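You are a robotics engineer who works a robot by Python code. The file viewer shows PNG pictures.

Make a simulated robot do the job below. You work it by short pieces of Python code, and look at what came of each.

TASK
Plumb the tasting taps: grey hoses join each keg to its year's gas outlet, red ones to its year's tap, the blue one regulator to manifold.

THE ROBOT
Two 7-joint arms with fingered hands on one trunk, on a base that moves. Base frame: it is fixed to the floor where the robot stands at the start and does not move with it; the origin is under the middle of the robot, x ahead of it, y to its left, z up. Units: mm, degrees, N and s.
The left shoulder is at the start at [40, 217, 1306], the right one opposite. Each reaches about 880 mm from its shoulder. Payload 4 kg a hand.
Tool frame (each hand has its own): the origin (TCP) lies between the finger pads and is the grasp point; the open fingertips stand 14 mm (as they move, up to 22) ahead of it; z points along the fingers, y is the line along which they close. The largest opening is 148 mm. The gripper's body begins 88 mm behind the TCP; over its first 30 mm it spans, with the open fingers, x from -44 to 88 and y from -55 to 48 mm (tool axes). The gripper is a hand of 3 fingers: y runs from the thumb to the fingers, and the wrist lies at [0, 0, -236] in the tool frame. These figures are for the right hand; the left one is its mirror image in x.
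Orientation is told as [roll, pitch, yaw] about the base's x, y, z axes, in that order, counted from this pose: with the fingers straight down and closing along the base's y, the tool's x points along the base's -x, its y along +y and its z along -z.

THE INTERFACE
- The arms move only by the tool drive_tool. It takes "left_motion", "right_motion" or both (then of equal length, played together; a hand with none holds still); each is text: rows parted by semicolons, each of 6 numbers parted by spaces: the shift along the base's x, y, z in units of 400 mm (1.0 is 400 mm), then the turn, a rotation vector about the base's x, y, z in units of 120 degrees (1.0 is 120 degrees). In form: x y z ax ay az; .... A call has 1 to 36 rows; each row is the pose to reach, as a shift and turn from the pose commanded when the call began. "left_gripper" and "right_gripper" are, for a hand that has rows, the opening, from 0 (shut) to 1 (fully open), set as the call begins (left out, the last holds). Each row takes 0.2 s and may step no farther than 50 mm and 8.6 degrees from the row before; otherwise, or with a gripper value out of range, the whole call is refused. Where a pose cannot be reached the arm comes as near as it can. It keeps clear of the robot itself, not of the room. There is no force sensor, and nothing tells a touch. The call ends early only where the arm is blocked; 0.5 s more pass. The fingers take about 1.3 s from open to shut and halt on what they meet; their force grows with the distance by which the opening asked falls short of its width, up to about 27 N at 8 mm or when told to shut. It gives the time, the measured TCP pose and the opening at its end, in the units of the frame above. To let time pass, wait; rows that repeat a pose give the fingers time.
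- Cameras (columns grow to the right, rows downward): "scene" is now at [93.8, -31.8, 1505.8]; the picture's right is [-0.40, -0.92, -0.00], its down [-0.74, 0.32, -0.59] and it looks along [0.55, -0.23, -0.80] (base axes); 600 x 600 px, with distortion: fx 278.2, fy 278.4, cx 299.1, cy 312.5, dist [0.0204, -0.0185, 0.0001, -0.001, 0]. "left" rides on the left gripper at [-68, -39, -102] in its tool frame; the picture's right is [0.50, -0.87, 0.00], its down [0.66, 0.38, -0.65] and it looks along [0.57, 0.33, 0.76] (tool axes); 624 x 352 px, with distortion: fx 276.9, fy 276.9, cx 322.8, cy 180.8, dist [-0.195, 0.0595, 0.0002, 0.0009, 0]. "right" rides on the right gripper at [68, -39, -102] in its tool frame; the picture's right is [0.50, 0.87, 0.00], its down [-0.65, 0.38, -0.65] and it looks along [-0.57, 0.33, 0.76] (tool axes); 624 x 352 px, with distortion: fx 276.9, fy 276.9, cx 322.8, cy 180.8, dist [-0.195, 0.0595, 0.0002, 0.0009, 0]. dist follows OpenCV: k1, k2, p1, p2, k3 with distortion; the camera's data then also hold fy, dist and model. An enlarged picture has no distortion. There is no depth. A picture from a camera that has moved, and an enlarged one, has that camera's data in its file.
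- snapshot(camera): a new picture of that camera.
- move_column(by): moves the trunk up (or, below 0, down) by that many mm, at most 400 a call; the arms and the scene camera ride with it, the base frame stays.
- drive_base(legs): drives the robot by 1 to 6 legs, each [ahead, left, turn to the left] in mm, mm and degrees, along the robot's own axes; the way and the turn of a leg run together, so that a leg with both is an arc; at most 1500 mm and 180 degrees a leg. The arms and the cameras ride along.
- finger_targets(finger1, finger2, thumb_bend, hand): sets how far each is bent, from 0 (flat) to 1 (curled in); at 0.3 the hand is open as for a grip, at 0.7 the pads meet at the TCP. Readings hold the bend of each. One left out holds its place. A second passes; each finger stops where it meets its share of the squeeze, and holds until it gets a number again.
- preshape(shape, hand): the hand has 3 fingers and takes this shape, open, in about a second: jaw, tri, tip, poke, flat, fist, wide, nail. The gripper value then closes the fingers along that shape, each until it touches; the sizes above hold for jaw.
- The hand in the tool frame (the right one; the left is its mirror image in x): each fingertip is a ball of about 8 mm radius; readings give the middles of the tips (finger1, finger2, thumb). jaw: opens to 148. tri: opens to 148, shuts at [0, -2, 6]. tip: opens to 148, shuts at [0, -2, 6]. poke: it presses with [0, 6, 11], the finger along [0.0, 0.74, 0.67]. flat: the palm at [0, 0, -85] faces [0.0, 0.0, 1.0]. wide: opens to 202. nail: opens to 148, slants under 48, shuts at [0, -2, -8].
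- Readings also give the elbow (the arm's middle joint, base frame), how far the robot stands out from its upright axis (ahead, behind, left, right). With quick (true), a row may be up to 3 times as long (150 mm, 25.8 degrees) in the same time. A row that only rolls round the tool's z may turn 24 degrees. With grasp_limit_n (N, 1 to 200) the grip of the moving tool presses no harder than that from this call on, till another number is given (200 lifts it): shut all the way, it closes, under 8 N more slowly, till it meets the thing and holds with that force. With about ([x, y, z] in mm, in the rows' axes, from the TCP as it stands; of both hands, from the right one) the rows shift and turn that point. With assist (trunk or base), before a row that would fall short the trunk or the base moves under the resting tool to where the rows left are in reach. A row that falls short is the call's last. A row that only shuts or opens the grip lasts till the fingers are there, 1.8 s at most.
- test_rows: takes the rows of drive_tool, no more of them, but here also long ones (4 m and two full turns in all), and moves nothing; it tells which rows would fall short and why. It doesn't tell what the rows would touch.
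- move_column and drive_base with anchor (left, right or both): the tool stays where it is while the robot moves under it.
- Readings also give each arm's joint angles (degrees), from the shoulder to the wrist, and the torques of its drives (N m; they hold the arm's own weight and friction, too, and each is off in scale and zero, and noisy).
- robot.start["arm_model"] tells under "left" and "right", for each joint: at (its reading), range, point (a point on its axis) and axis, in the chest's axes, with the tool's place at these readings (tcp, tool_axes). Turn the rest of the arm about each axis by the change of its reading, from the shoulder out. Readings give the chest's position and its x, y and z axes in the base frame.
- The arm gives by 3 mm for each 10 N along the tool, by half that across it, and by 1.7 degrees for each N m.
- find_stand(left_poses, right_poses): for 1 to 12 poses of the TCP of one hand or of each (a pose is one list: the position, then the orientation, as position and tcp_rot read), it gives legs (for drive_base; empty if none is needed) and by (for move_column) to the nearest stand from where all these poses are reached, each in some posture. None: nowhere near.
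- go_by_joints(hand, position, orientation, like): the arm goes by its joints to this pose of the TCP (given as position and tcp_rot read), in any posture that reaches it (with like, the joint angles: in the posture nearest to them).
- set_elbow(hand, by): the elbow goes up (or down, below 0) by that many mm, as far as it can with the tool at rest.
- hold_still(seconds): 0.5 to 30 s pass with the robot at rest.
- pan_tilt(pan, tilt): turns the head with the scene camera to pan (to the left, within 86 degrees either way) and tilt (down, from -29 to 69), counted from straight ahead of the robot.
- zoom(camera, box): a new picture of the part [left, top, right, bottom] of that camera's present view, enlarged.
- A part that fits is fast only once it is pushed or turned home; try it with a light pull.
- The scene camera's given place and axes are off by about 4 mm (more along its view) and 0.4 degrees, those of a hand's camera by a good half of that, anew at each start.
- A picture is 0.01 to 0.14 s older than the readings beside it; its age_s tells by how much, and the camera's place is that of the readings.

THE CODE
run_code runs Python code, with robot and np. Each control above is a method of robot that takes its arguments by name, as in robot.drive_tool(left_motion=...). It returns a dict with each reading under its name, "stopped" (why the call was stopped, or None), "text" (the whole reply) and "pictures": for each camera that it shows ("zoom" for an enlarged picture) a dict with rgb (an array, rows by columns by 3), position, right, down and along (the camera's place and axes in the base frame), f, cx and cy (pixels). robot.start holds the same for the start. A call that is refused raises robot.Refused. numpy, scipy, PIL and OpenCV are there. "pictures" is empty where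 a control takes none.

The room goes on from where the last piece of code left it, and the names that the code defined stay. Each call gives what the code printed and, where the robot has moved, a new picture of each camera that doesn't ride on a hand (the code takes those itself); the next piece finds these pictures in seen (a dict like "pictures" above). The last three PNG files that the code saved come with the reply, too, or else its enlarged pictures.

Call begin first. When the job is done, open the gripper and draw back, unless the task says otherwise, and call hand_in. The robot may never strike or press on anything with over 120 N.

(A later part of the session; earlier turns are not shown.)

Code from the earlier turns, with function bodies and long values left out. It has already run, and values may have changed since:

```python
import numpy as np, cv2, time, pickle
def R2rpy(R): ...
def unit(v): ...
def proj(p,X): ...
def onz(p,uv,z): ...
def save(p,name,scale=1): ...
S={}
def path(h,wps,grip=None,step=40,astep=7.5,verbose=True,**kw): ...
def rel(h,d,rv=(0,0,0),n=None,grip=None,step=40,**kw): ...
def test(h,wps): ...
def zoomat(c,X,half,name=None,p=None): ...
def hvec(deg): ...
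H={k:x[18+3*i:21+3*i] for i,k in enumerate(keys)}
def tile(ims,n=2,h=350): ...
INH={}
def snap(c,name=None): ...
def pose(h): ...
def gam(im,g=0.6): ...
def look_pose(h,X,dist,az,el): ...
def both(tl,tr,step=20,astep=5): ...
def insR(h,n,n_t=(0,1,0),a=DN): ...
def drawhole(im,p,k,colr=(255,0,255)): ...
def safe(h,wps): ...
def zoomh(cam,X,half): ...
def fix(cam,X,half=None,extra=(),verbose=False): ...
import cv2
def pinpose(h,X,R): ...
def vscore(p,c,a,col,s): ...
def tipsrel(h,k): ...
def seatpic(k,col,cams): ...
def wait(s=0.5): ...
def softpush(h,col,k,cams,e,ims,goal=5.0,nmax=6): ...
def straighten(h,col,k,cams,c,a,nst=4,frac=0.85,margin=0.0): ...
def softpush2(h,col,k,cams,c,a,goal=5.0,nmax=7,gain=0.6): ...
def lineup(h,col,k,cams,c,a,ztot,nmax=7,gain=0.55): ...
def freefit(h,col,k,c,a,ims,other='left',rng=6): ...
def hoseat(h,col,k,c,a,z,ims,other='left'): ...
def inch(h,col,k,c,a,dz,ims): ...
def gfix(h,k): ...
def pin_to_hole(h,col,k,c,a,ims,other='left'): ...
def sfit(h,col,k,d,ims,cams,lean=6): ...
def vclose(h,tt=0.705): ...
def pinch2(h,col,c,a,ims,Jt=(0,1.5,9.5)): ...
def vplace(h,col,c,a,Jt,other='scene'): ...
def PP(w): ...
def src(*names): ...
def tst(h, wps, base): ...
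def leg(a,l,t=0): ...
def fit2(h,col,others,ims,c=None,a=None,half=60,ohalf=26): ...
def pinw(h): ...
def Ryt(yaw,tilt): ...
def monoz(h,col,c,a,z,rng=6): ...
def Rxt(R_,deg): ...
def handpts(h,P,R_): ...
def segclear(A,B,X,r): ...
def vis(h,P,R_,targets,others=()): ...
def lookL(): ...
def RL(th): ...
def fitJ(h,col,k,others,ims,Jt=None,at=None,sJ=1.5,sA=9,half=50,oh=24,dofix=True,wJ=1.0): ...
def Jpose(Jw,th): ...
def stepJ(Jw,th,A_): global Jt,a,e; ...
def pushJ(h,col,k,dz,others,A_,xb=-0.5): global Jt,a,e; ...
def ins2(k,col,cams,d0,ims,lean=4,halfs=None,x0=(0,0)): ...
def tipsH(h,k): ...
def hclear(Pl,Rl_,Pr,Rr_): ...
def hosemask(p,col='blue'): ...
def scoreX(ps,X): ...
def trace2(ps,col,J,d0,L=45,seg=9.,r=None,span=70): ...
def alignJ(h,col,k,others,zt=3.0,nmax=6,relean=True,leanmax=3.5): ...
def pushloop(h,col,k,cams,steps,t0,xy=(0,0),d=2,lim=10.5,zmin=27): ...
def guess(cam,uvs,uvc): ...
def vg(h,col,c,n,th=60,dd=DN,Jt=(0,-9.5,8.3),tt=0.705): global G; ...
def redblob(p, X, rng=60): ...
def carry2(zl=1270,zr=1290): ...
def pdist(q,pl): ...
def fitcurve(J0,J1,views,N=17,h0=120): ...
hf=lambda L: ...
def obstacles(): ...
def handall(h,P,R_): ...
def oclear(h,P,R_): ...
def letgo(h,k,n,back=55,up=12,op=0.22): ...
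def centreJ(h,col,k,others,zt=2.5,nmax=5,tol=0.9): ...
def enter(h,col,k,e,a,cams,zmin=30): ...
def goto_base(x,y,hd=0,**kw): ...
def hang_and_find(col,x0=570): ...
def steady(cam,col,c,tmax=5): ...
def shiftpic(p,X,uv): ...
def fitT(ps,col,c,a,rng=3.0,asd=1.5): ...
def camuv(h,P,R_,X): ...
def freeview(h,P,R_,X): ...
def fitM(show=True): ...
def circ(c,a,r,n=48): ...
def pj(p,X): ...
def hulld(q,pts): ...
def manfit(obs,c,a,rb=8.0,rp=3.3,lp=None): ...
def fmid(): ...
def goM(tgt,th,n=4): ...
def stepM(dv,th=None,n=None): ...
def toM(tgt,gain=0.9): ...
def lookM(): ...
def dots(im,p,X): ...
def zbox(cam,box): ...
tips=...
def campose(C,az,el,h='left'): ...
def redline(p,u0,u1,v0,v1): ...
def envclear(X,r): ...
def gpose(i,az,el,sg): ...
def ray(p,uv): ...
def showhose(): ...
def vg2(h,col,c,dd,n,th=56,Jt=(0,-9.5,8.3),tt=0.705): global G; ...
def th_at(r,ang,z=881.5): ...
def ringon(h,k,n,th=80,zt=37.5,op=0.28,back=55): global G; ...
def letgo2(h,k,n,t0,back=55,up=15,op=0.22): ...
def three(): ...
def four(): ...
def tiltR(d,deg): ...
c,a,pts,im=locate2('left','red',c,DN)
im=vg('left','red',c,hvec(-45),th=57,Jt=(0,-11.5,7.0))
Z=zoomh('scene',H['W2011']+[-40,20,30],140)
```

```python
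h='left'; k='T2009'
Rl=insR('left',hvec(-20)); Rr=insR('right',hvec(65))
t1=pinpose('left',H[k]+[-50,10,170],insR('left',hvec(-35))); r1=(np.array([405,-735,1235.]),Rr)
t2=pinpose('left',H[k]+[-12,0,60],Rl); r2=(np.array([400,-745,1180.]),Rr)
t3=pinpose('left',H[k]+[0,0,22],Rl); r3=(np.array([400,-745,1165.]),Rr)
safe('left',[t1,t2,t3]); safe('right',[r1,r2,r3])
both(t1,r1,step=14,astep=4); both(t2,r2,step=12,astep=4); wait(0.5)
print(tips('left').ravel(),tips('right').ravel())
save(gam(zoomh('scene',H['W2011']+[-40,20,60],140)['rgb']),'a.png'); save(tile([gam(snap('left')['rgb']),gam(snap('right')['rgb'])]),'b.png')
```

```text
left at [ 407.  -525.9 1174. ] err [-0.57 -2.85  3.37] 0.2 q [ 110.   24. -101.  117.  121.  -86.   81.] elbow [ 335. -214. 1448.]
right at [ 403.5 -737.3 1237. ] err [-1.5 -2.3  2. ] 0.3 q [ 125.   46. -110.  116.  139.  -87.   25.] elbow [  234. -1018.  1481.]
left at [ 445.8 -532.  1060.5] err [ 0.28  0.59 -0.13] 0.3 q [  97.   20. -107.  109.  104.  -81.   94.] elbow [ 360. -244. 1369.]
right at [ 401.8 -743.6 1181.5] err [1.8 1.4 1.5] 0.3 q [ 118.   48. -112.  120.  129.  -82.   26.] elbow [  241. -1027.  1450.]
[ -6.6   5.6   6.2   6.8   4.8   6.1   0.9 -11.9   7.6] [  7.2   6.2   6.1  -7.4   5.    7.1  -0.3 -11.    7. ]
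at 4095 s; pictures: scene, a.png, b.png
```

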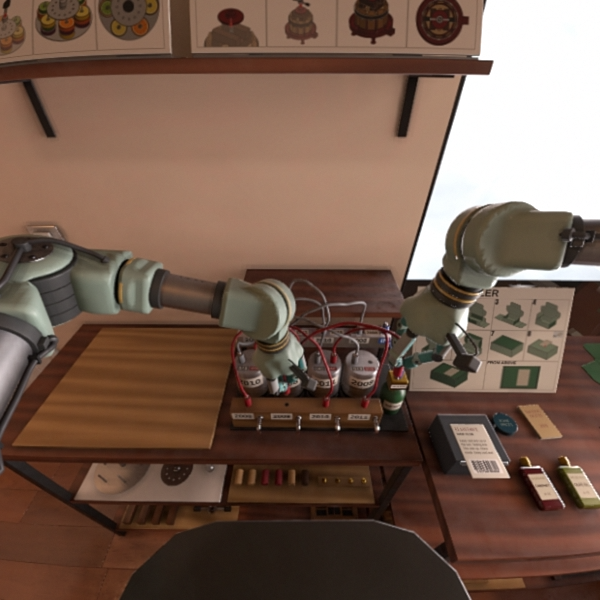

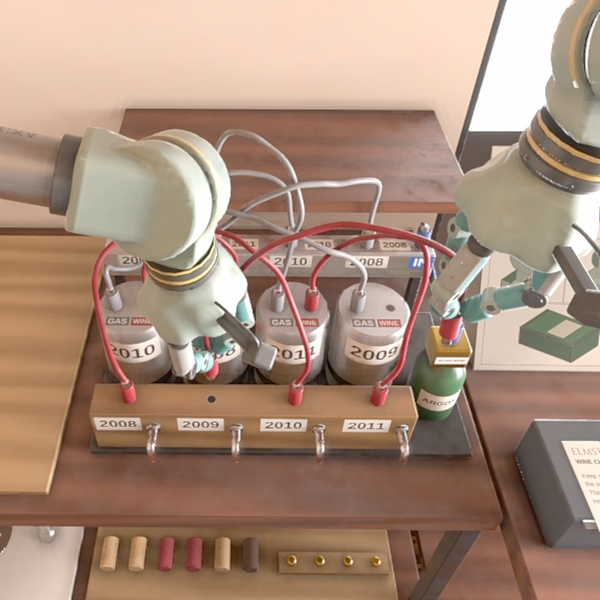

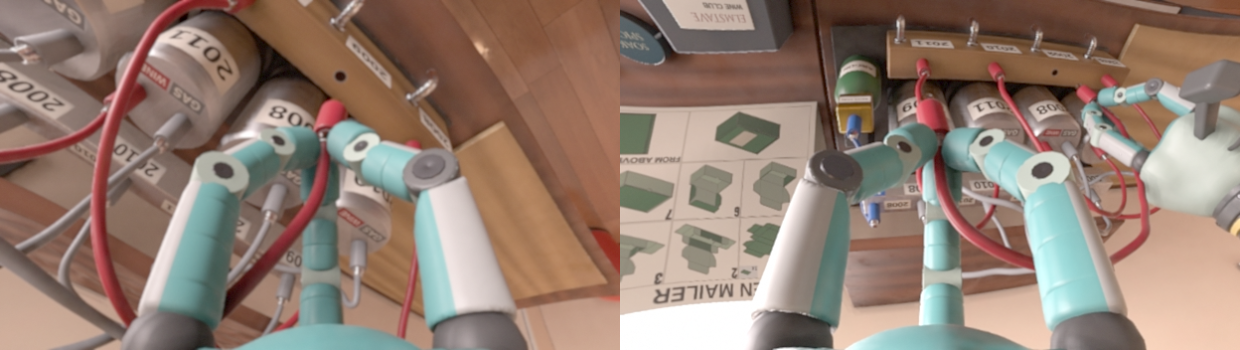

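```python
r3=(np.array([395,-722,1145.]),insR('right',hvec(68))); safe('right',[r3])
both(t3,r3,step=8,astep=4); wait(0.8)
print(tips('left').ravel(),tips('right').ravel())
ims=[]
e,a=fitJ(h,'red',k,['right','scene'],ims,Jt=(0.5,-3,12),at=(0.03,-0.15,0.98))
save(tile(ims,3,h=330) if False else tile(ims),'a.png')
```

```text
left at [ 458.9 -531.8 1023.3] err [1.38 0.79 0.67] 0.3 q [  92.   19. -108.  105.   99.  -78.   92.] elbow [ 359. -244. 1341.]
right at [ 392.9 -722.2 1146.9] err [-2.1 -0.2  1.9] 0.3 q [ 113.   46. -111.  123.  122.  -78.   26.] elbow [  259. -1019.  1430.]
[ -6.6   5.6   6.2   6.8   4.8   6.1   0.9 -11.9   7.6] [  7.2   6.2   6.1  -7.4   5.    7.1  -0.3 -11.    7. ]
pin [ 3.2 -1.6 22.1] lean [ 2.  -1.5] J [ 1.6 -0.4 66.9] Jt [-0.9 -3.9 12.9] at [ 0.02 -0.16  0.99] [31, 39, 25] tq 16.4 [ -6.6   5.6   6.2   6.8   4.8   6.1   0.9 -11.9   7.6]
at 4097 s; pictures: scene, a.png
```

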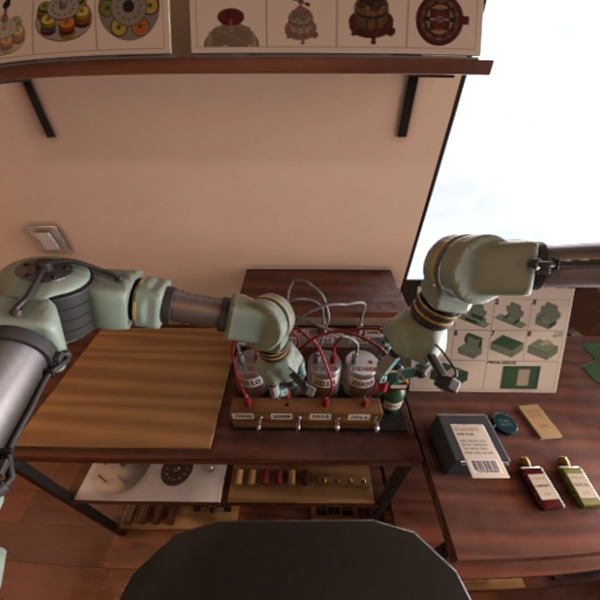

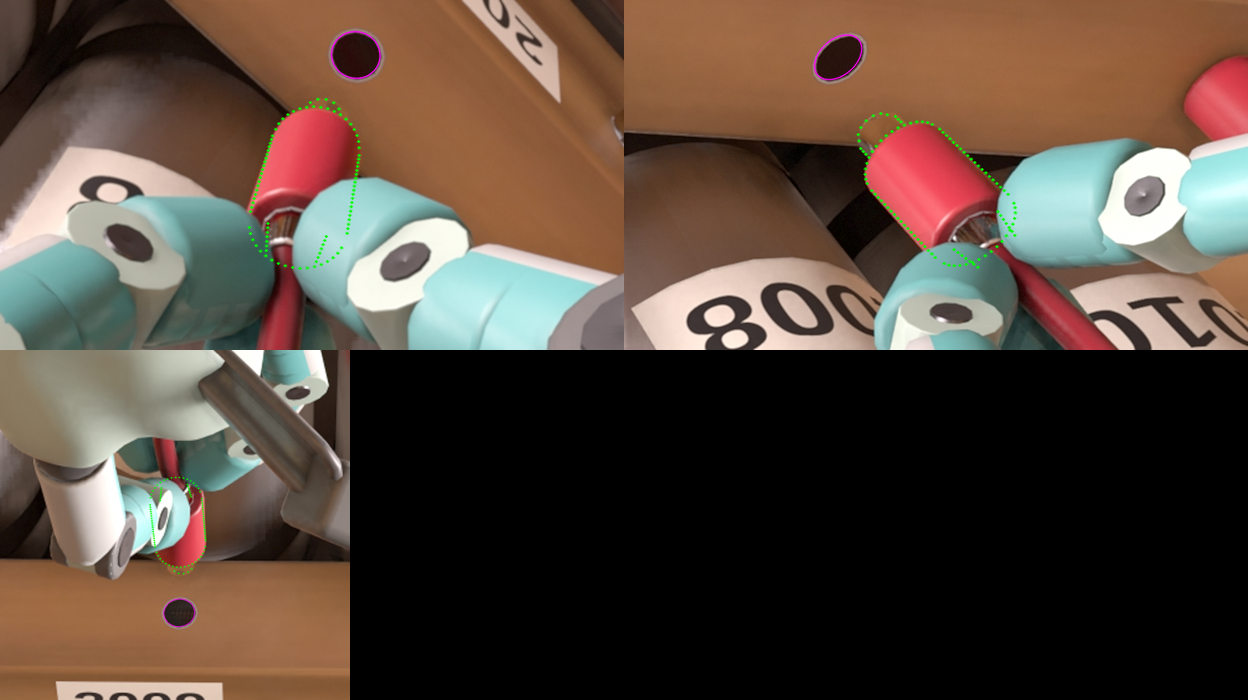

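```python
rel(h,[-e[0],-e[1],-15],n=5); wait(0.7)
e,a=centreJ(h,'red',k,['right','scene'],zt=2.5)
save(tile(ims),'a.png')
```

```text
left no holes
right no holes
scene no holes
pin [0.  2.4 5.8] lean [2.7 1.4] J [-2.1  1.3 50.7] Jt [-1.8 -1.6 12.1] at [ 0.07 -0.17  0.98] [6, 38, 21] tq 16.41 [ -6.6   5.6   6.2   6.8   4.8   6.1   0.9 -11.9   7.6]
left no holes
right no holes
scene no holes
pin [-0.2  0.2  3.9] lean [4.5 2.1] J [-3.7 -1.5 48.7] Jt [-2.8 -3.8 12.8] at [ 0.09 -0.14  0.99] [31, 38, 28] tq 16.65 [ -6.6   5.6   6.2   6.8   4.8   6.1   0.9 -11.9   7.6]
at 4102 s; pictures: scene, a.png
```

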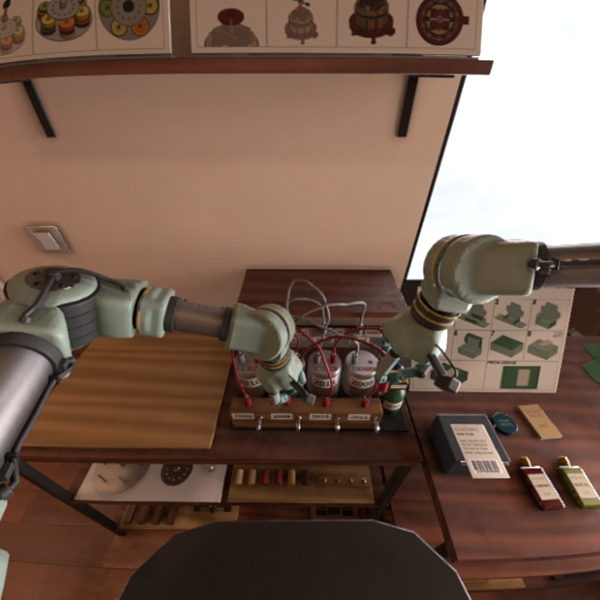

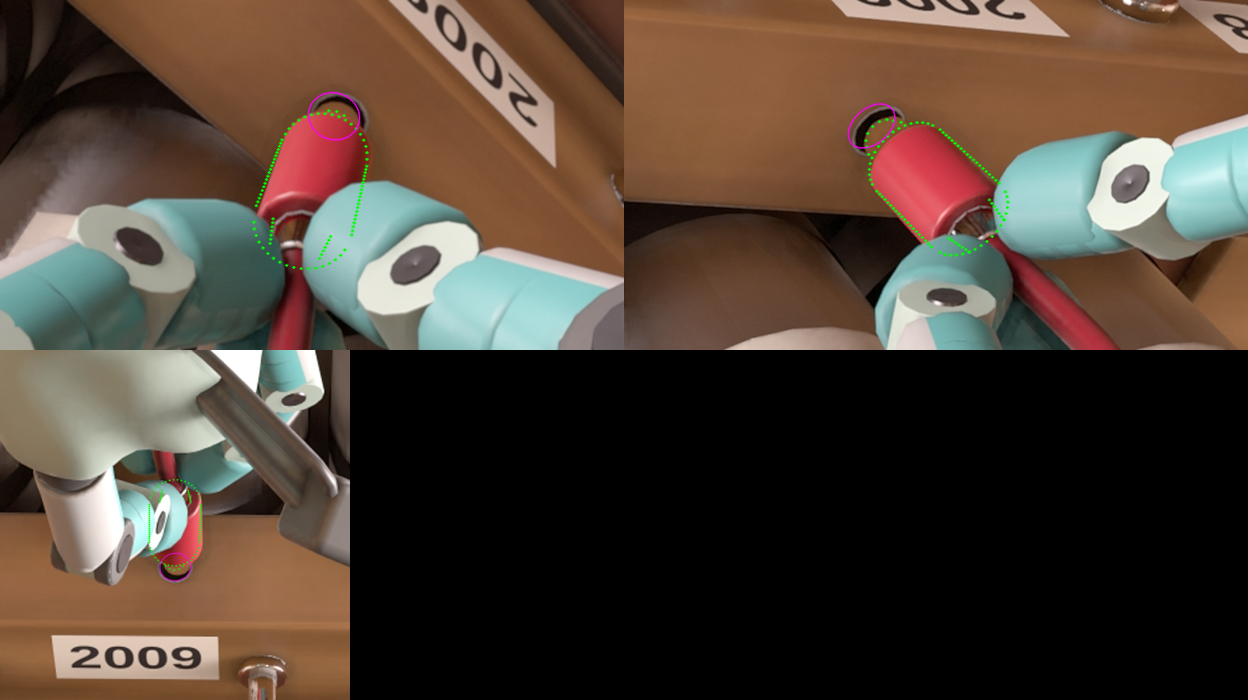

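```python
def close3(cams=('left','right','scene'),hf=(22,11,8),name='a.png'):
    o=[]
    for cam,f_ in zip(cams,hf):
        im=gam(zoomh(cam,H[k]+[0,0,8],f_)['rgb'])
        if cam!='scene': im=im[:,112:512]
        o.append(cv2.resize(im,None,fx=420/im.shape[0],fy=420/im.shape[0]))
    save(np.hstack(o),name)
close3()
```

```text
at 4102 s; pictures: a.png
```

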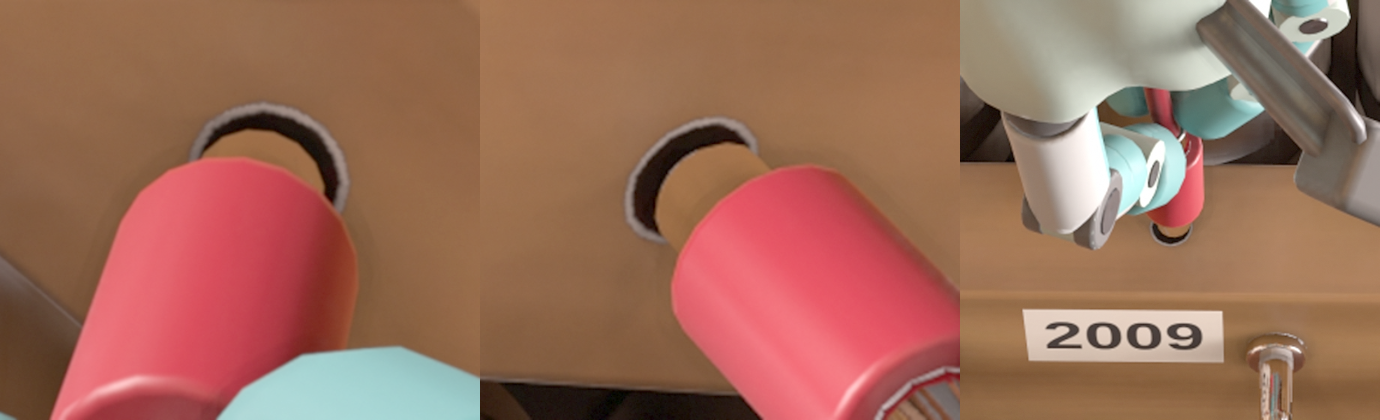

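```python
t0=S[h+'_joint torques'][0]
rel(h,[0.0,0.3,-4.5],n=4); wait(0.7); print(tipsH(h,k).mean(0).round(1),t0-S[h+'_joint torques'][0]); close3()
```

```text
left no holes
[-1.6  0.9 49.5] 0.8299999999999983
at 4104 s; pictures: scene, a.png
```

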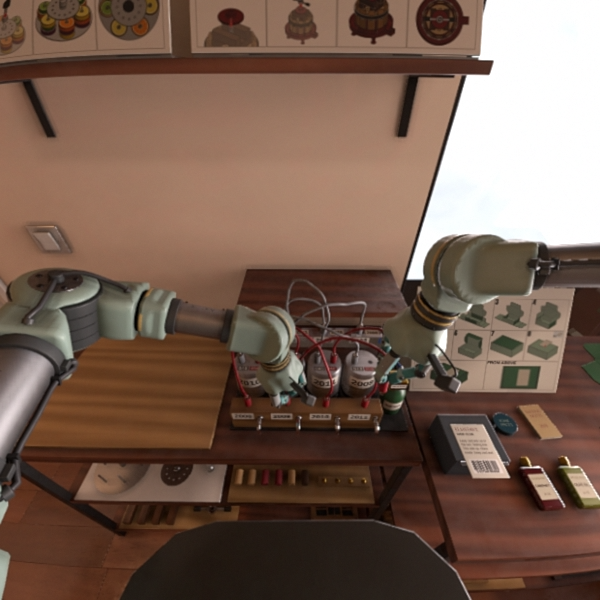

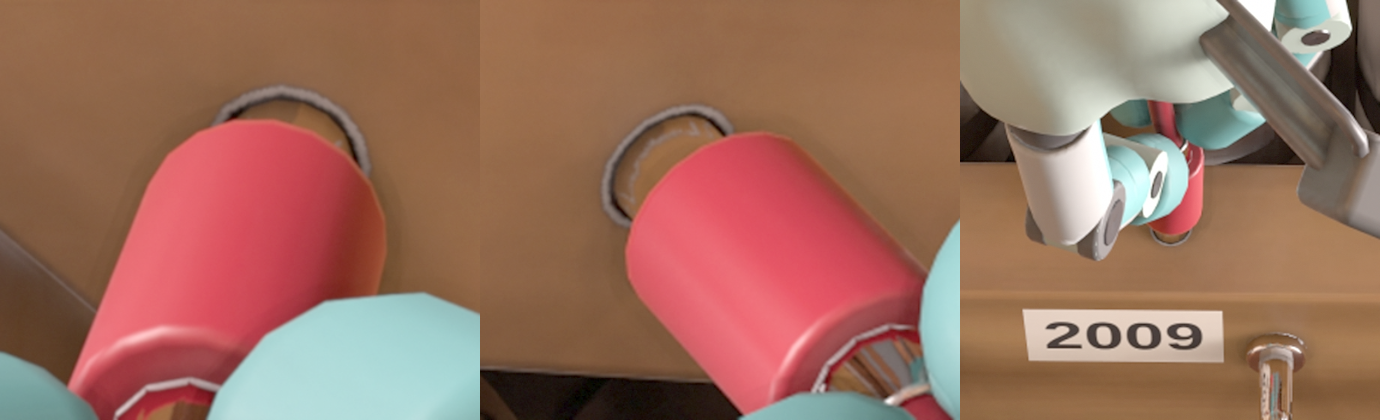

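```python
d,A_=pushloop(h,'red',k,['left','right'],[2.2]*10,t0,xy=(-0.5,0.5),d=3,zmin=30,lim=10)
close3(); save(tile(A_),'b.png')
```

```text
left no holes
left no holes
 tips [-0.1 -0.3 48.1] dtq 0.9 [ -6.6   5.6   6.2   6.8   4.8   6.1   0.9 -11.9   7.6] left no holes
right no holes
T2009 depth 4.8 lean 3.2 2.5 J [-2.1 -1.6 40. ] sc [31, 31]
left no holes
left no holes
 tips [-1.2 -0.6 48.5] dtq 1.9 [ -6.6   5.6   6.2   6.8   4.8   6.1   0.9 -11.9   7.6] left no holes
right no holes
T2009 depth 4.6 lean 4.4 1.5 J [-2.8 -1.1 40.1] sc [31, 29]
left no holes
left no holes
 tips [-0.4  0.4 46.1] dtq 1.9 [ -6.6   5.6   6.2   6.8   4.8   6.1  -0.4 -12.    7.3] left no holes
right no holes
T2009 depth 5.3 lean 4.7 1.3 J [-2.9 -0.7 39.5] sc [30, 29]
left no holes
left no holes
 tips [ 0.   0.4 44.1] dtq 1.4 [ -6.6   5.6   6.2   6.8   4.8   6.1  -0.4 -12.    7.3] left no holes
right no holes
T2009 depth 4.5 lean 4.6 3.4 J [-3.1 -2.1 40.2] sc [28, 32]
left no holes
left no holes
 tips [ 0.6 -0.2 41.5] dtq 1.6 [-6.1  6.9  5.1  6.7  6.7  5.8 -0.1 -8.   5.2] left no holes
right no holes
T2009 depth 5.2 lean 0.8 4.0 J [-0.3 -2.5 39.6] sc [29, 31]
left no holes
left no holes
 tips [ 3.6 -0.6 40.3] dtq 2.0 [-6.8  9.6  6.1  9.1  6.1  7.1 -0.4 -5.5  6.4] left no holes
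right no holes
T2009 depth 7.8 lean 0.3 5.9 J [ 0.4 -3.7 36.9] sc [28, 30]
left no holes
left no holes
 tips [ 0.9  1.9 40.3] dtq 4.1 [-7.   7.2  6.4 11.2  5.5  7.5 -0.1 -7.7  5.5] left no holes
right no holes
T2009 depth 7.5 lean -1.7 3.3 J [ 1.4 -2.1 37.3] sc [25, 27]
left no holes
left no holes
 tips [-1.   1.1 39.4] dtq 5.1 [-7.   7.2  6.4 11.2  5.5  7.5 -0.1 -7.7  5.5] left no holes
right no holes
T2009 depth 8.1 lean 0.5 4.8 J [ 0.2 -3.  36.7] sc [21, 26]
left no holes
left no holes
 tips [-0.2  0.3 39.4] dtq 6.7 [-6.9  6.4  5.3 11.2  5.5  7.5 -0.1 -7.7  5.5] left no holes
right no holes
T2009 depth 8.1 lean -1.1 6.5 J [ 1.1 -4.  36.6] sc [22, 28]
left no holes
left no holes
 tips [-0.4 -1.5 38.4] dtq 7.6 [-7.8  7.6  5.4 11.2  5.5  7.5  0.5 -7.2  5.5] left no holes
right no holes
T2009 depth 8.0 lean 1.6 10.0 J [-1.1 -6.7 36.3] sc [25, 25]
at 4123 s; pictures: scene, a.png, b.png
```

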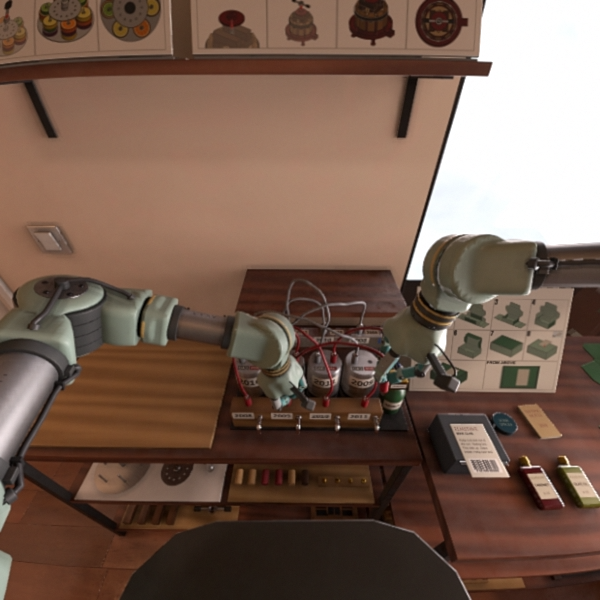

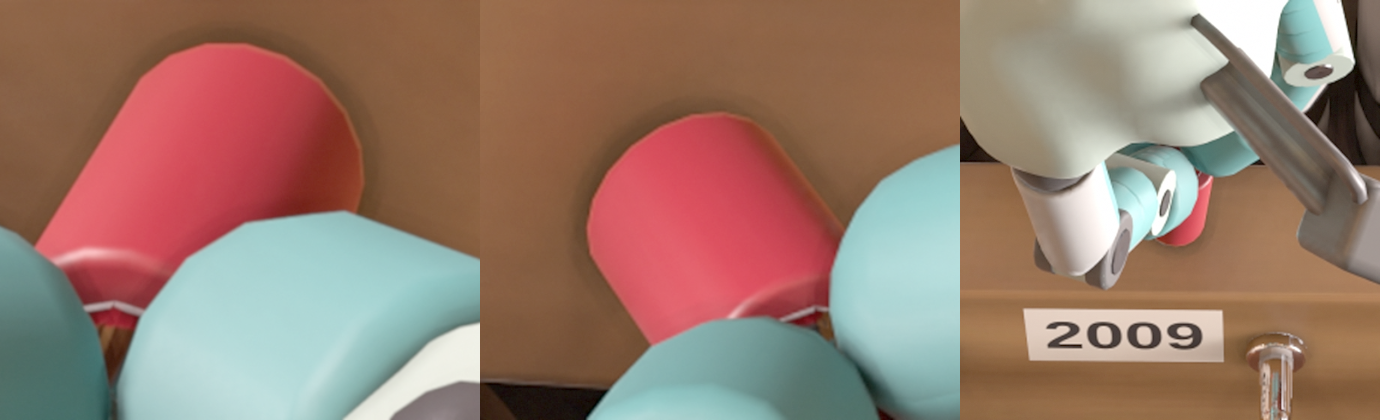

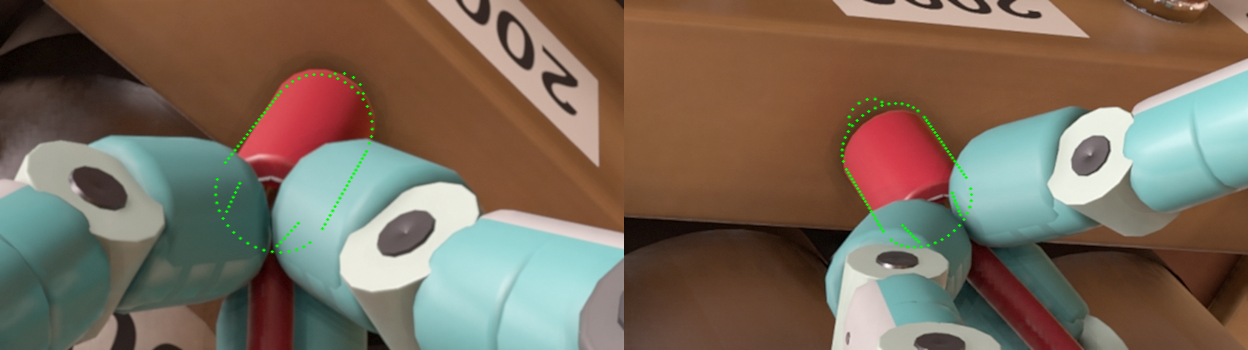

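```python
rel(h,[0,2.5,2.5],n=3); wait(0.4); rel(h,[0,2.0,0],n=3); wait(0.6)
print(tipsH(h,k).round(1).ravel(),t0-S[h+'_joint torques'][0],tips(h).ravel())
A_=[]; d,c,a=ins2(k,'red',['left','right'],8,A_,lean=3); close3(); save(tile(A_),'b.png')
```

```text
left no holes
[ 1.7 -6.8 38.2  7.1 10.2 36.2 -7.8  5.7 35.7] 4.589999999999998 [-7.2  7.8  6.7 10.7  6.6  7.9  1.3 -5.7  6.2]
left no holes
right no holes
T2009 depth 10.6 lean 1.9 6.0 J [-1.  -3.4 34.1] sc [26, 31]
at 4127 s; pictures: scene, a.png, b.png
```

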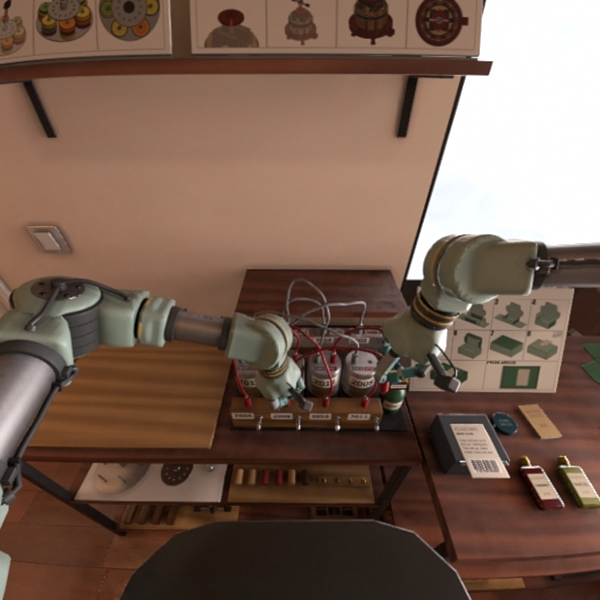

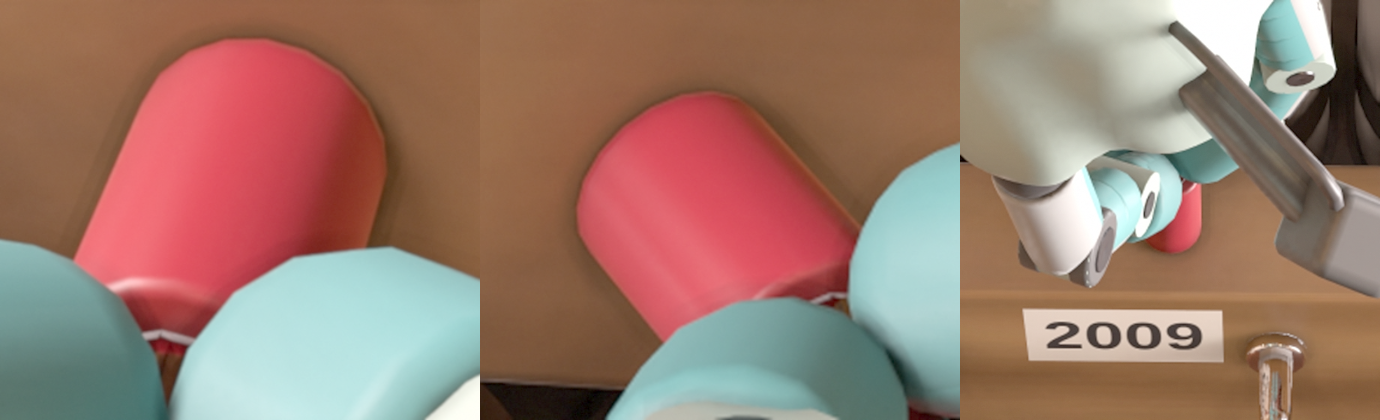

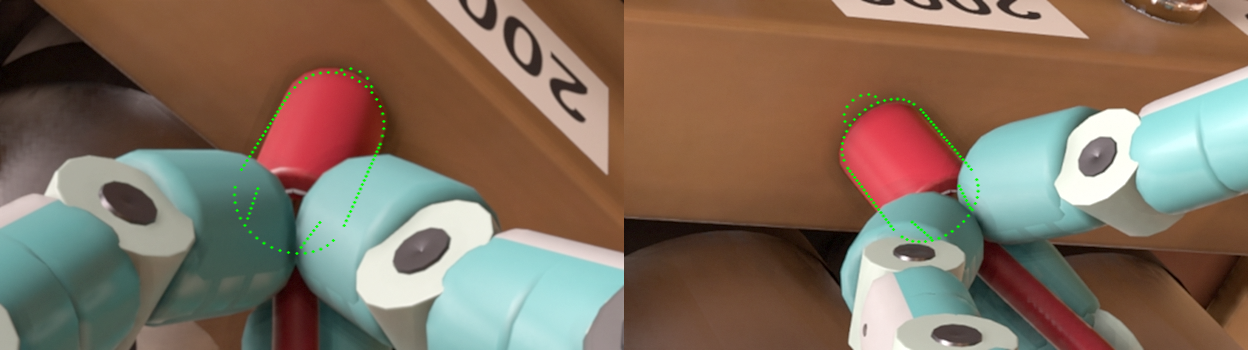

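```python
for i in range(3):
    rel(h,[0,0.9,-1.8],n=3); wait(0.5); dt=t0-S[h+'_joint torques'][0]
    print(tipsH(h,k).round(1).ravel(),'dtq %.1f'%dt,tips(h).ravel())
    A_=[]; d,c,a=ins2(k,'red',['left','right'],11,A_,lean=3)
    if dt>8.5: break
close3(); save(tile(A_),'b.png')
```

```text
left no holes
[ 1.3 -5.2 38.8  7.3 11.5 36.  -7.2  5.9 36.6] dtq 4.6 [-7.1  7.2  5.8 10.7  6.6  7.9  0.4 -4.7  5.3]
left no holes
right no holes
T2009 depth 10.8 lean 0.6 2.5 J [-0.3 -1.4 34.1] sc [23, 29]
left no holes
[-0.7 -4.7 37.7  5.4 11.9 34.8 -9.1  6.3 35.4] dtq 5.9 [-7.1  7.2  5.8 10.7  6.6  7.9  0.4 -4.7  5.3]
left no holes
right no holes
T2009 depth 11.1 lean 0.2 0.3 J [-0.1  0.2 33.8] sc [16, 28]
left no holes
[ 0.5 -4.3 36.8  6.5 12.4 34.  -7.9  6.8 34.5] dtq 6.7 [-7.1  7.2  5.8 10.7  6.6  7.9  0.4 -4.7  5.3]
left no holes
right no holes
T2009 depth 11.3 lean -0.2 -0.2 J [ 0.1  0.5 33.6] sc [18, 27]
at 4131 s; pictures: scene, a.png, b.png
```

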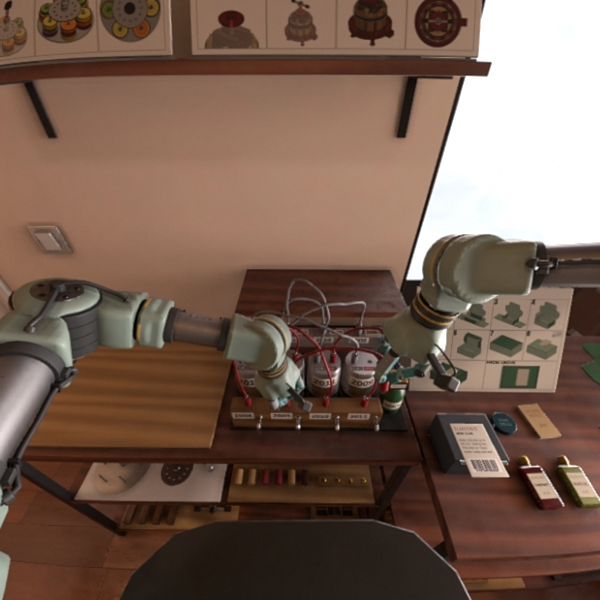

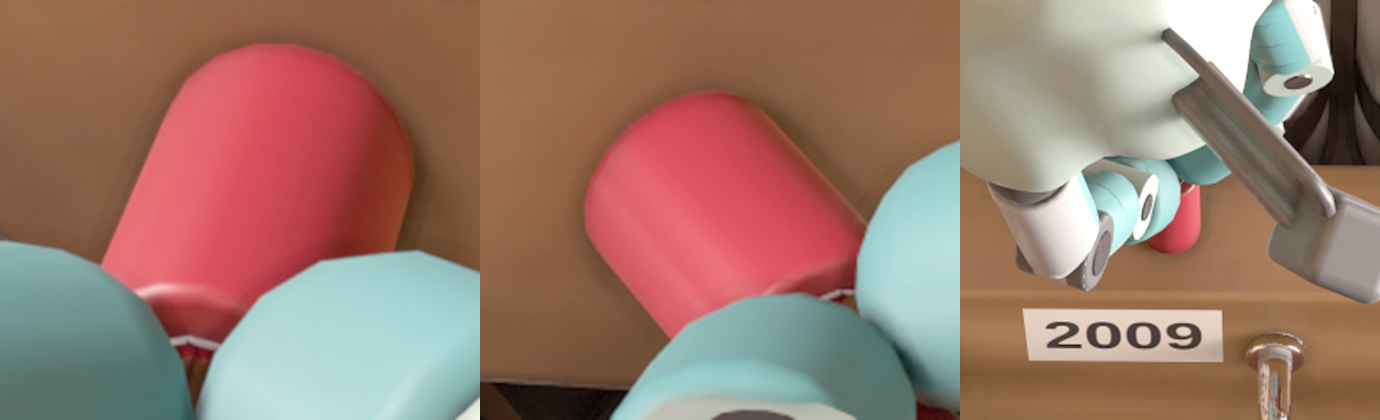

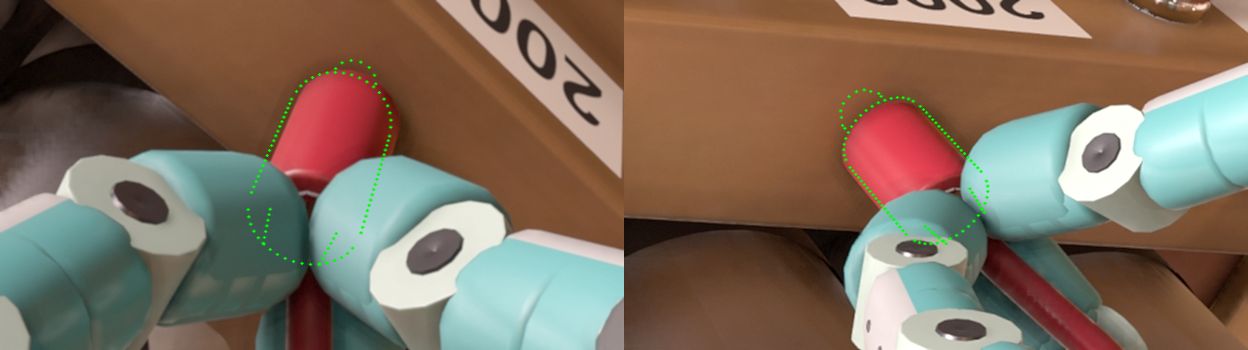

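```python
rel(h,[0,0,-2],n=3); wait(0.5); print(tipsH(h,k).mean(0).round(1),t0-S[h+'_joint torques'][0])
letgo2(h,k,hvec(-20),t0,back=60,up=20)
print(tips('right').ravel())
save(gam(zoomh('scene',H['W2011']+[-40,20,60],140)['rgb']),'a.png'); save(tile([gam(snap('left')['rgb']),gam(snap('right')['rgb'])]),'b.png')
```

```text
left no holes
[ 0.1  4.6 35.3] 7.5699999999999985
left no holes
unloaded after 9 dtq 1.8 [ 0.8  5.3 35.3]
[  7.2   6.2   6.1  -8.2   5.1   6.9  -0.7 -10.6   7.9]
at 4141 s; pictures: scene, a.png, b.png
```

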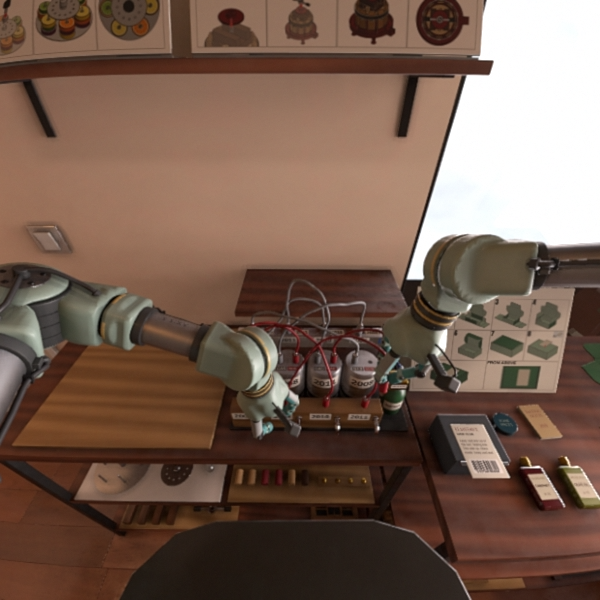

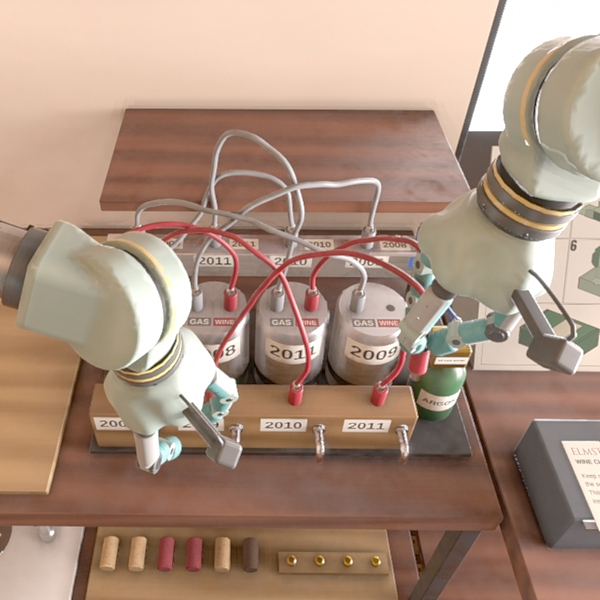

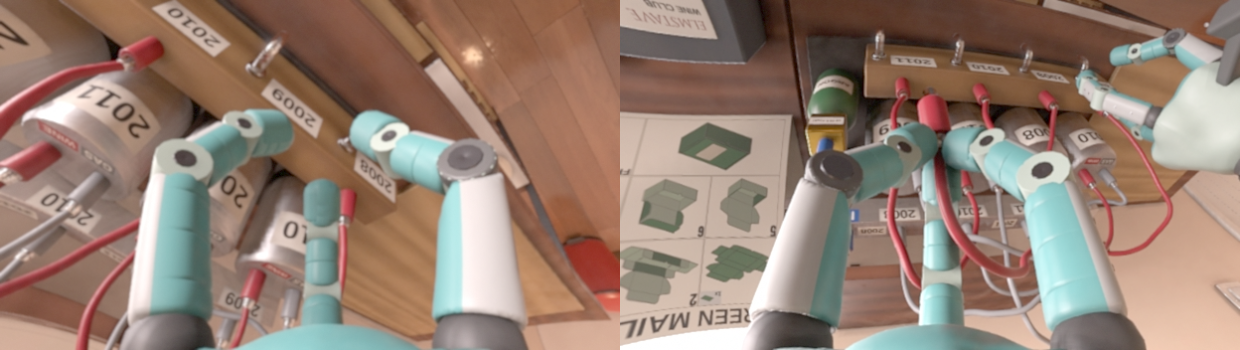

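```python
k='W2009'; h='right'
for az,el,dist in ((-56,15,400),(-60,15,400),(-65,15,400),(-50,15,380)):
    lp=look_pose('left',H[k]+[0,0,20],dist,az,el); print(az,el,lp[0].round(0),R2rpy(lp[1]),test('left',[lp])[:330])
print(pose('left')[0])
```

```text
-56 15 [ 385. -524. 1092.] [ 18.77  29.14 158.92] every row is in reach
left fingertips at the last pose, as now bent (base frame): [[364.0, -531.0, 1079.0], [398.0, -544.0, 1100.0], [398.0, -508.0, 1079.0]]
-60 15 [ 400. -514. 1092.] [ 18.77  29.14 154.92] every row is in reach
left fingertips at the last pose, as now bent (base frame): [[379.0, -520.0, 1079.0], [412.0, -536.0, 1100.0], [415.0, -499.0, 1079.0]]
-65 15 [ 421. -504. 1092.] [ 18.77  29.14 149.92] every row is in reach
left fingertips at the last pose, as now bent (base frame): [[399.0, -507.0, 1079.0], [431.0, -526.0, 1100.0], [437.0, -490.0, 1079.0]]
-50 15 [ 375. -556. 1087.] [ 18.77  29.14 164.92] every row is in reach
left fingertips at the last pose, as now bent (base frame): [[355.0, -565.0, 1074.0], [390.0, -574.0, 1095.0], [387.0, -538.0, 1074.0]]
[ 394.19 -504.4  1009.68]
at 4141 s; pictures: scene
```

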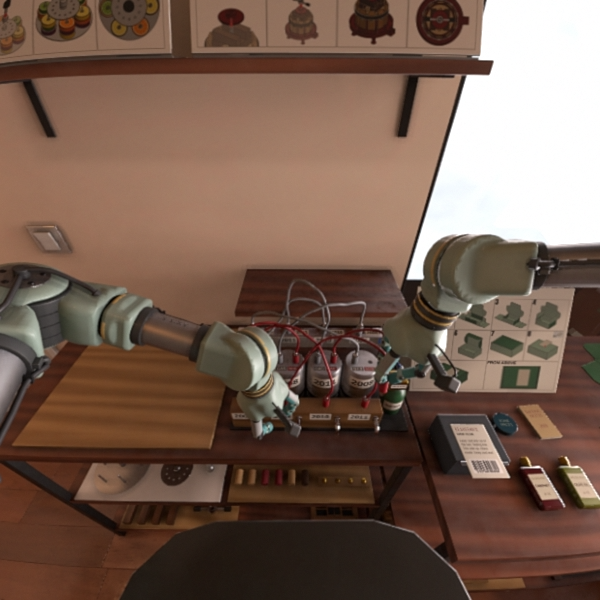

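```python
lp=look_pose('left',H[k]+[0,0,20],400,-56,15); P,R_=pose('left')
wp=[(np.array([375,-495,1110.]),R_),(lp[0]+[-5,15,35],lp[1]),lp]; safe('left',wp)
path('left',wp[:1],step=15,verbose=False); path('left',wp[1:],grip=0.55,step=12,astep=5); wait(0.5)
fix('left',H[k],90,verbose=True)
VL=zoomh('left',H[k]+[-20,0,60],100); Z=zoomh('scene',H[k]+[-20,20,50],75); VR=snap('right')
save(cv2.resize(cv2.rotate(drawhole(gam(VL['rgb']),VL,k),cv2.ROTATE_180),None,fx=2,fy=2),'a.png'); save(gam(Z['rgb']),'b.png'); save(cv2.resize(gam(VR['rgb']),None,fx=2,fy=2),'c.png')
```

```text
left at [ 384.6 -526.9 1090.6] rpy [ 18.8  28.9 158.9] err [-0.09 -2.75 -1.4 ] 0.2 gap 80.5
left no holes
at 4149 s; pictures: scene, a.png, b.png, c.png
```

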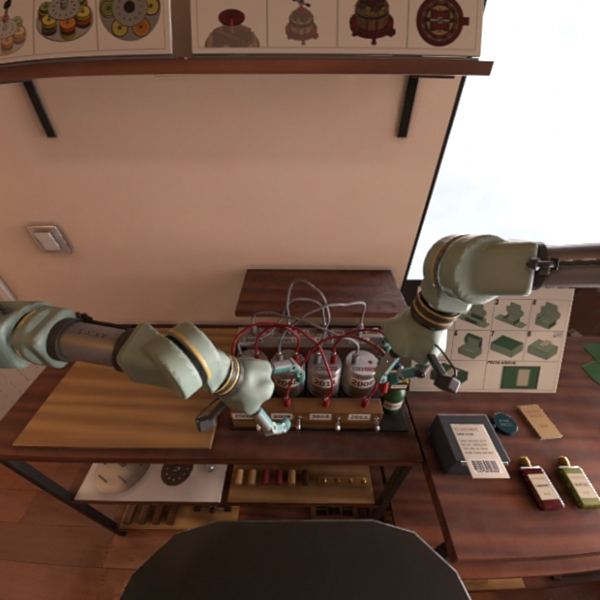

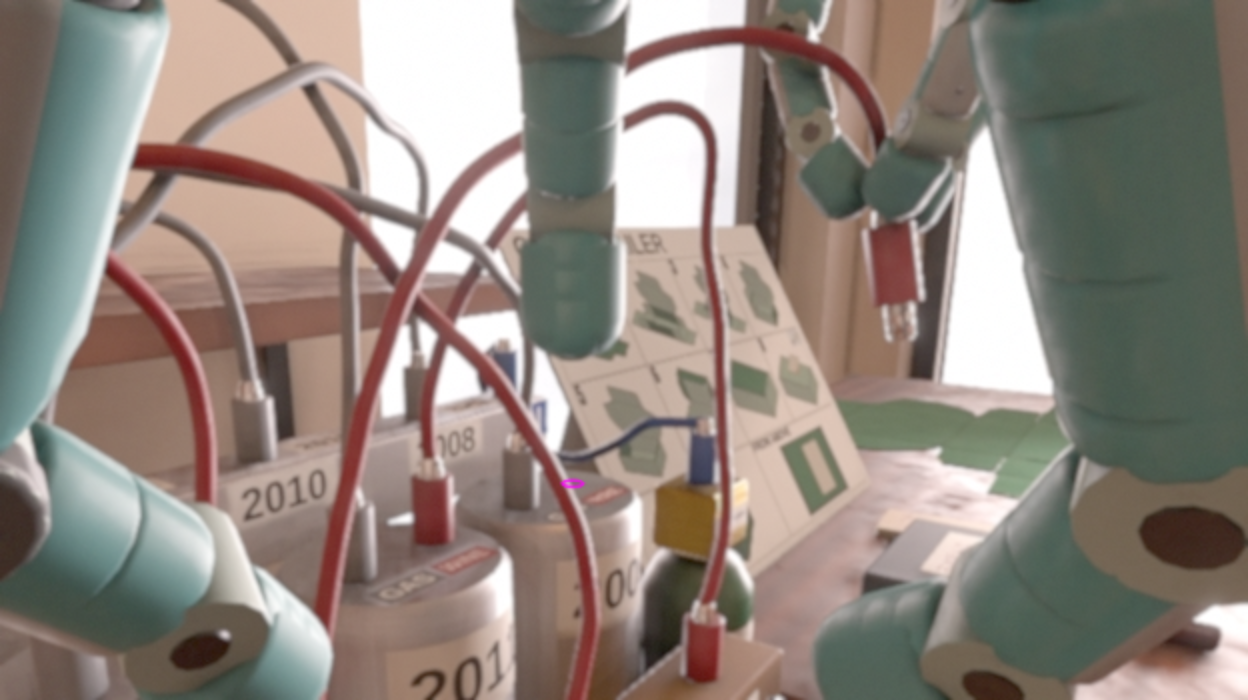

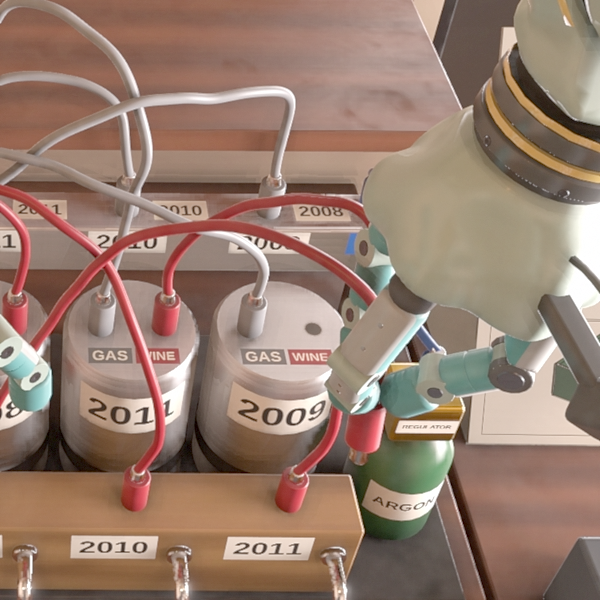

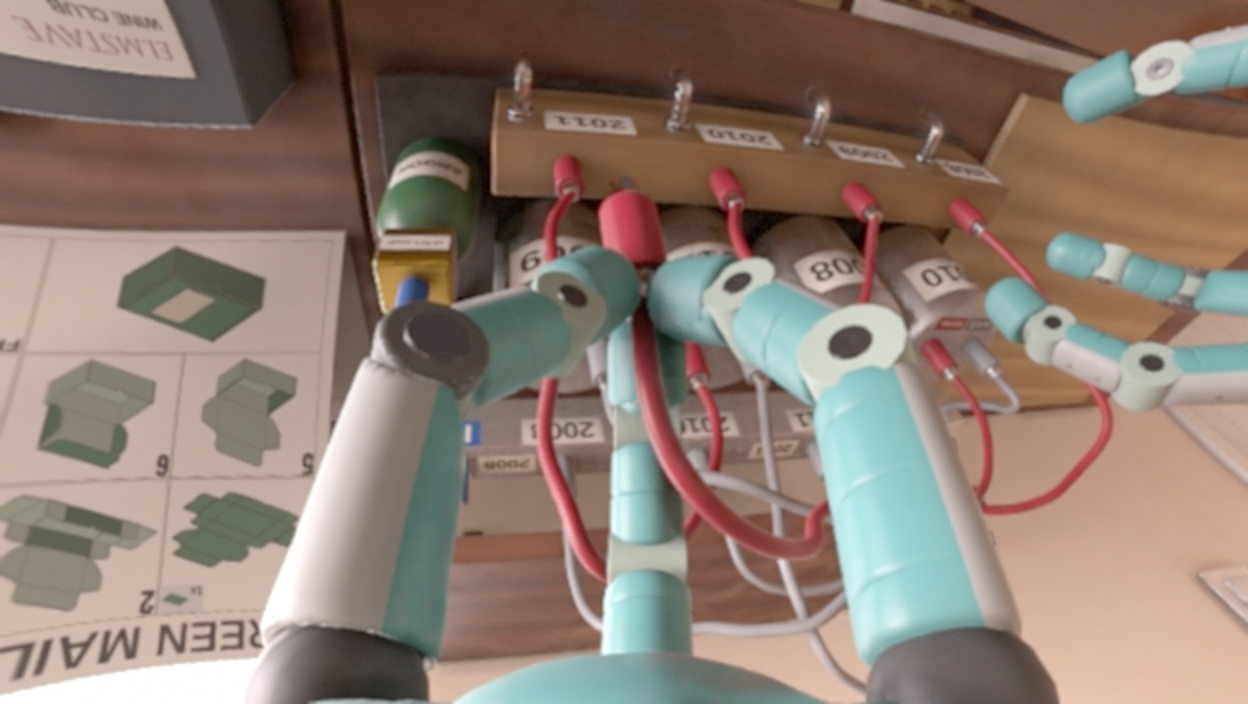

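```python
LP=np.array([(430,455),(440,350),(480,260),(525,200),(625,125),(670,105),(710,140),(712,220),(715,300),(722,450),(720,550),(708,600)],float)
LPu=np.c_[624-LP[:,0]/2,350-LP[:,1]/2]
RP=np.array([(570,195),(552,240),(548,390),(548,450),(570,530),(605,580),(650,575),(690,535),(715,470),(715,410),(695,375)],float)/2
SP=np.array([(168,290),(180,250),(230,212),(300,200),(355,205),(385,240),(375,310),(335,420),(300,465)],float)
def dens(P,n=30): return np.vstack([np.linspace(P[i],P[i+1],n) for i in range(len(P)-1)])
RPd=dens(RP); SPd=dens(SP)
for uv in LPu:
    X0=onz(VL,uv,900.) ; dd=VL['along']+ (uv[0]-VL['cx'])/VL['f']*VL['right']+(uv[1]-VL['cy'])/VL['f']*VL['down']; dd=unit(dd)
    ts=np.arange(230,480,1.); X=VL['position']+np.outer(ts,dd)
    q=np.array([proj(VR,x) for x in X]); s=pj(Z,X)
    d1=np.min(np.linalg.norm(q[:,None]-RPd[None],axis=2),1); d2=np.min(np.linalg.norm(s[:,None]-SPd[None],axis=2),1)
    i=np.argmin(d1+0.4*d2); print(X[i].round(0),round(d1[i],1),round(d2[i],1))
```

```text
[ 535. -649. 1044.] 0.4 0.6
[ 532. -654. 1084.] 0.1 1.0
[ 525. -669. 1116.] 0.6 4.5
[ 514. -683. 1137.] 0.6 6.0
[ 486. -707. 1164.] 0.3 1.9
[ 476. -723. 1172.] 1.0 0.4
[ 466. -737. 1160.] 0.4 2.1
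[ 466. -743. 1130.] 1.0 2.5
[ 463. -741. 1099.] 0.7 5.8
[ 455. -737. 1039.] 0.6 2.7
[ 450. -729.  999.] 0.1 3.8
[ 452. -724.  978.] 0.3 4.3
at 4149 s; pictures: none, as the robot has not moved
```

```python
Rr=insR('right',hvec(70))
wp=[(np.array([420,-765,1165.]),Rr),(np.array([470,-770,1168.]),Rr),(np.array([520,-760,1150.]),Rr),pinpose('right',H[k]+[0,0,22],Rr),pinpose('right',H[k]+[0,0,-20],Rr)]
safe('right',wp); print(wp[3][0])
path('right',wp[:2],step=8); wait(0.5); print(tips('right').ravel())
def look2(c_=(-20,0,70)):
    VL=zoomh('left',H[k]+c_,100); Z=zoomh('scene',H[k]+c_+[0,30,-10],90); VR=snap('right')
    save(cv2.resize(cv2.rotate(drawhole(gam(VL['rgb']),VL,k),cv2.ROTATE_180),None,fx=1.6,fy=1.6),'a.png'); save(np.hstack([gam(Z['rgb']),cv2.resize(gam(VR['rgb'])[:,112:512],(682,600))]),'b.png')
look2()
```

```text
[ 533.99 -742.17 1086.67]
right at [ 470.1 -768.7 1168. ] rpy [ 11.6   0.  -20.2] err [0.1 1.3 0. ] 0.2 gap 4.0
[  7.2   6.2   6.1  -8.2   5.1   6.9   0.1 -10.8   7.9]
at 4153 s; pictures: scene, a.png, b.png
```

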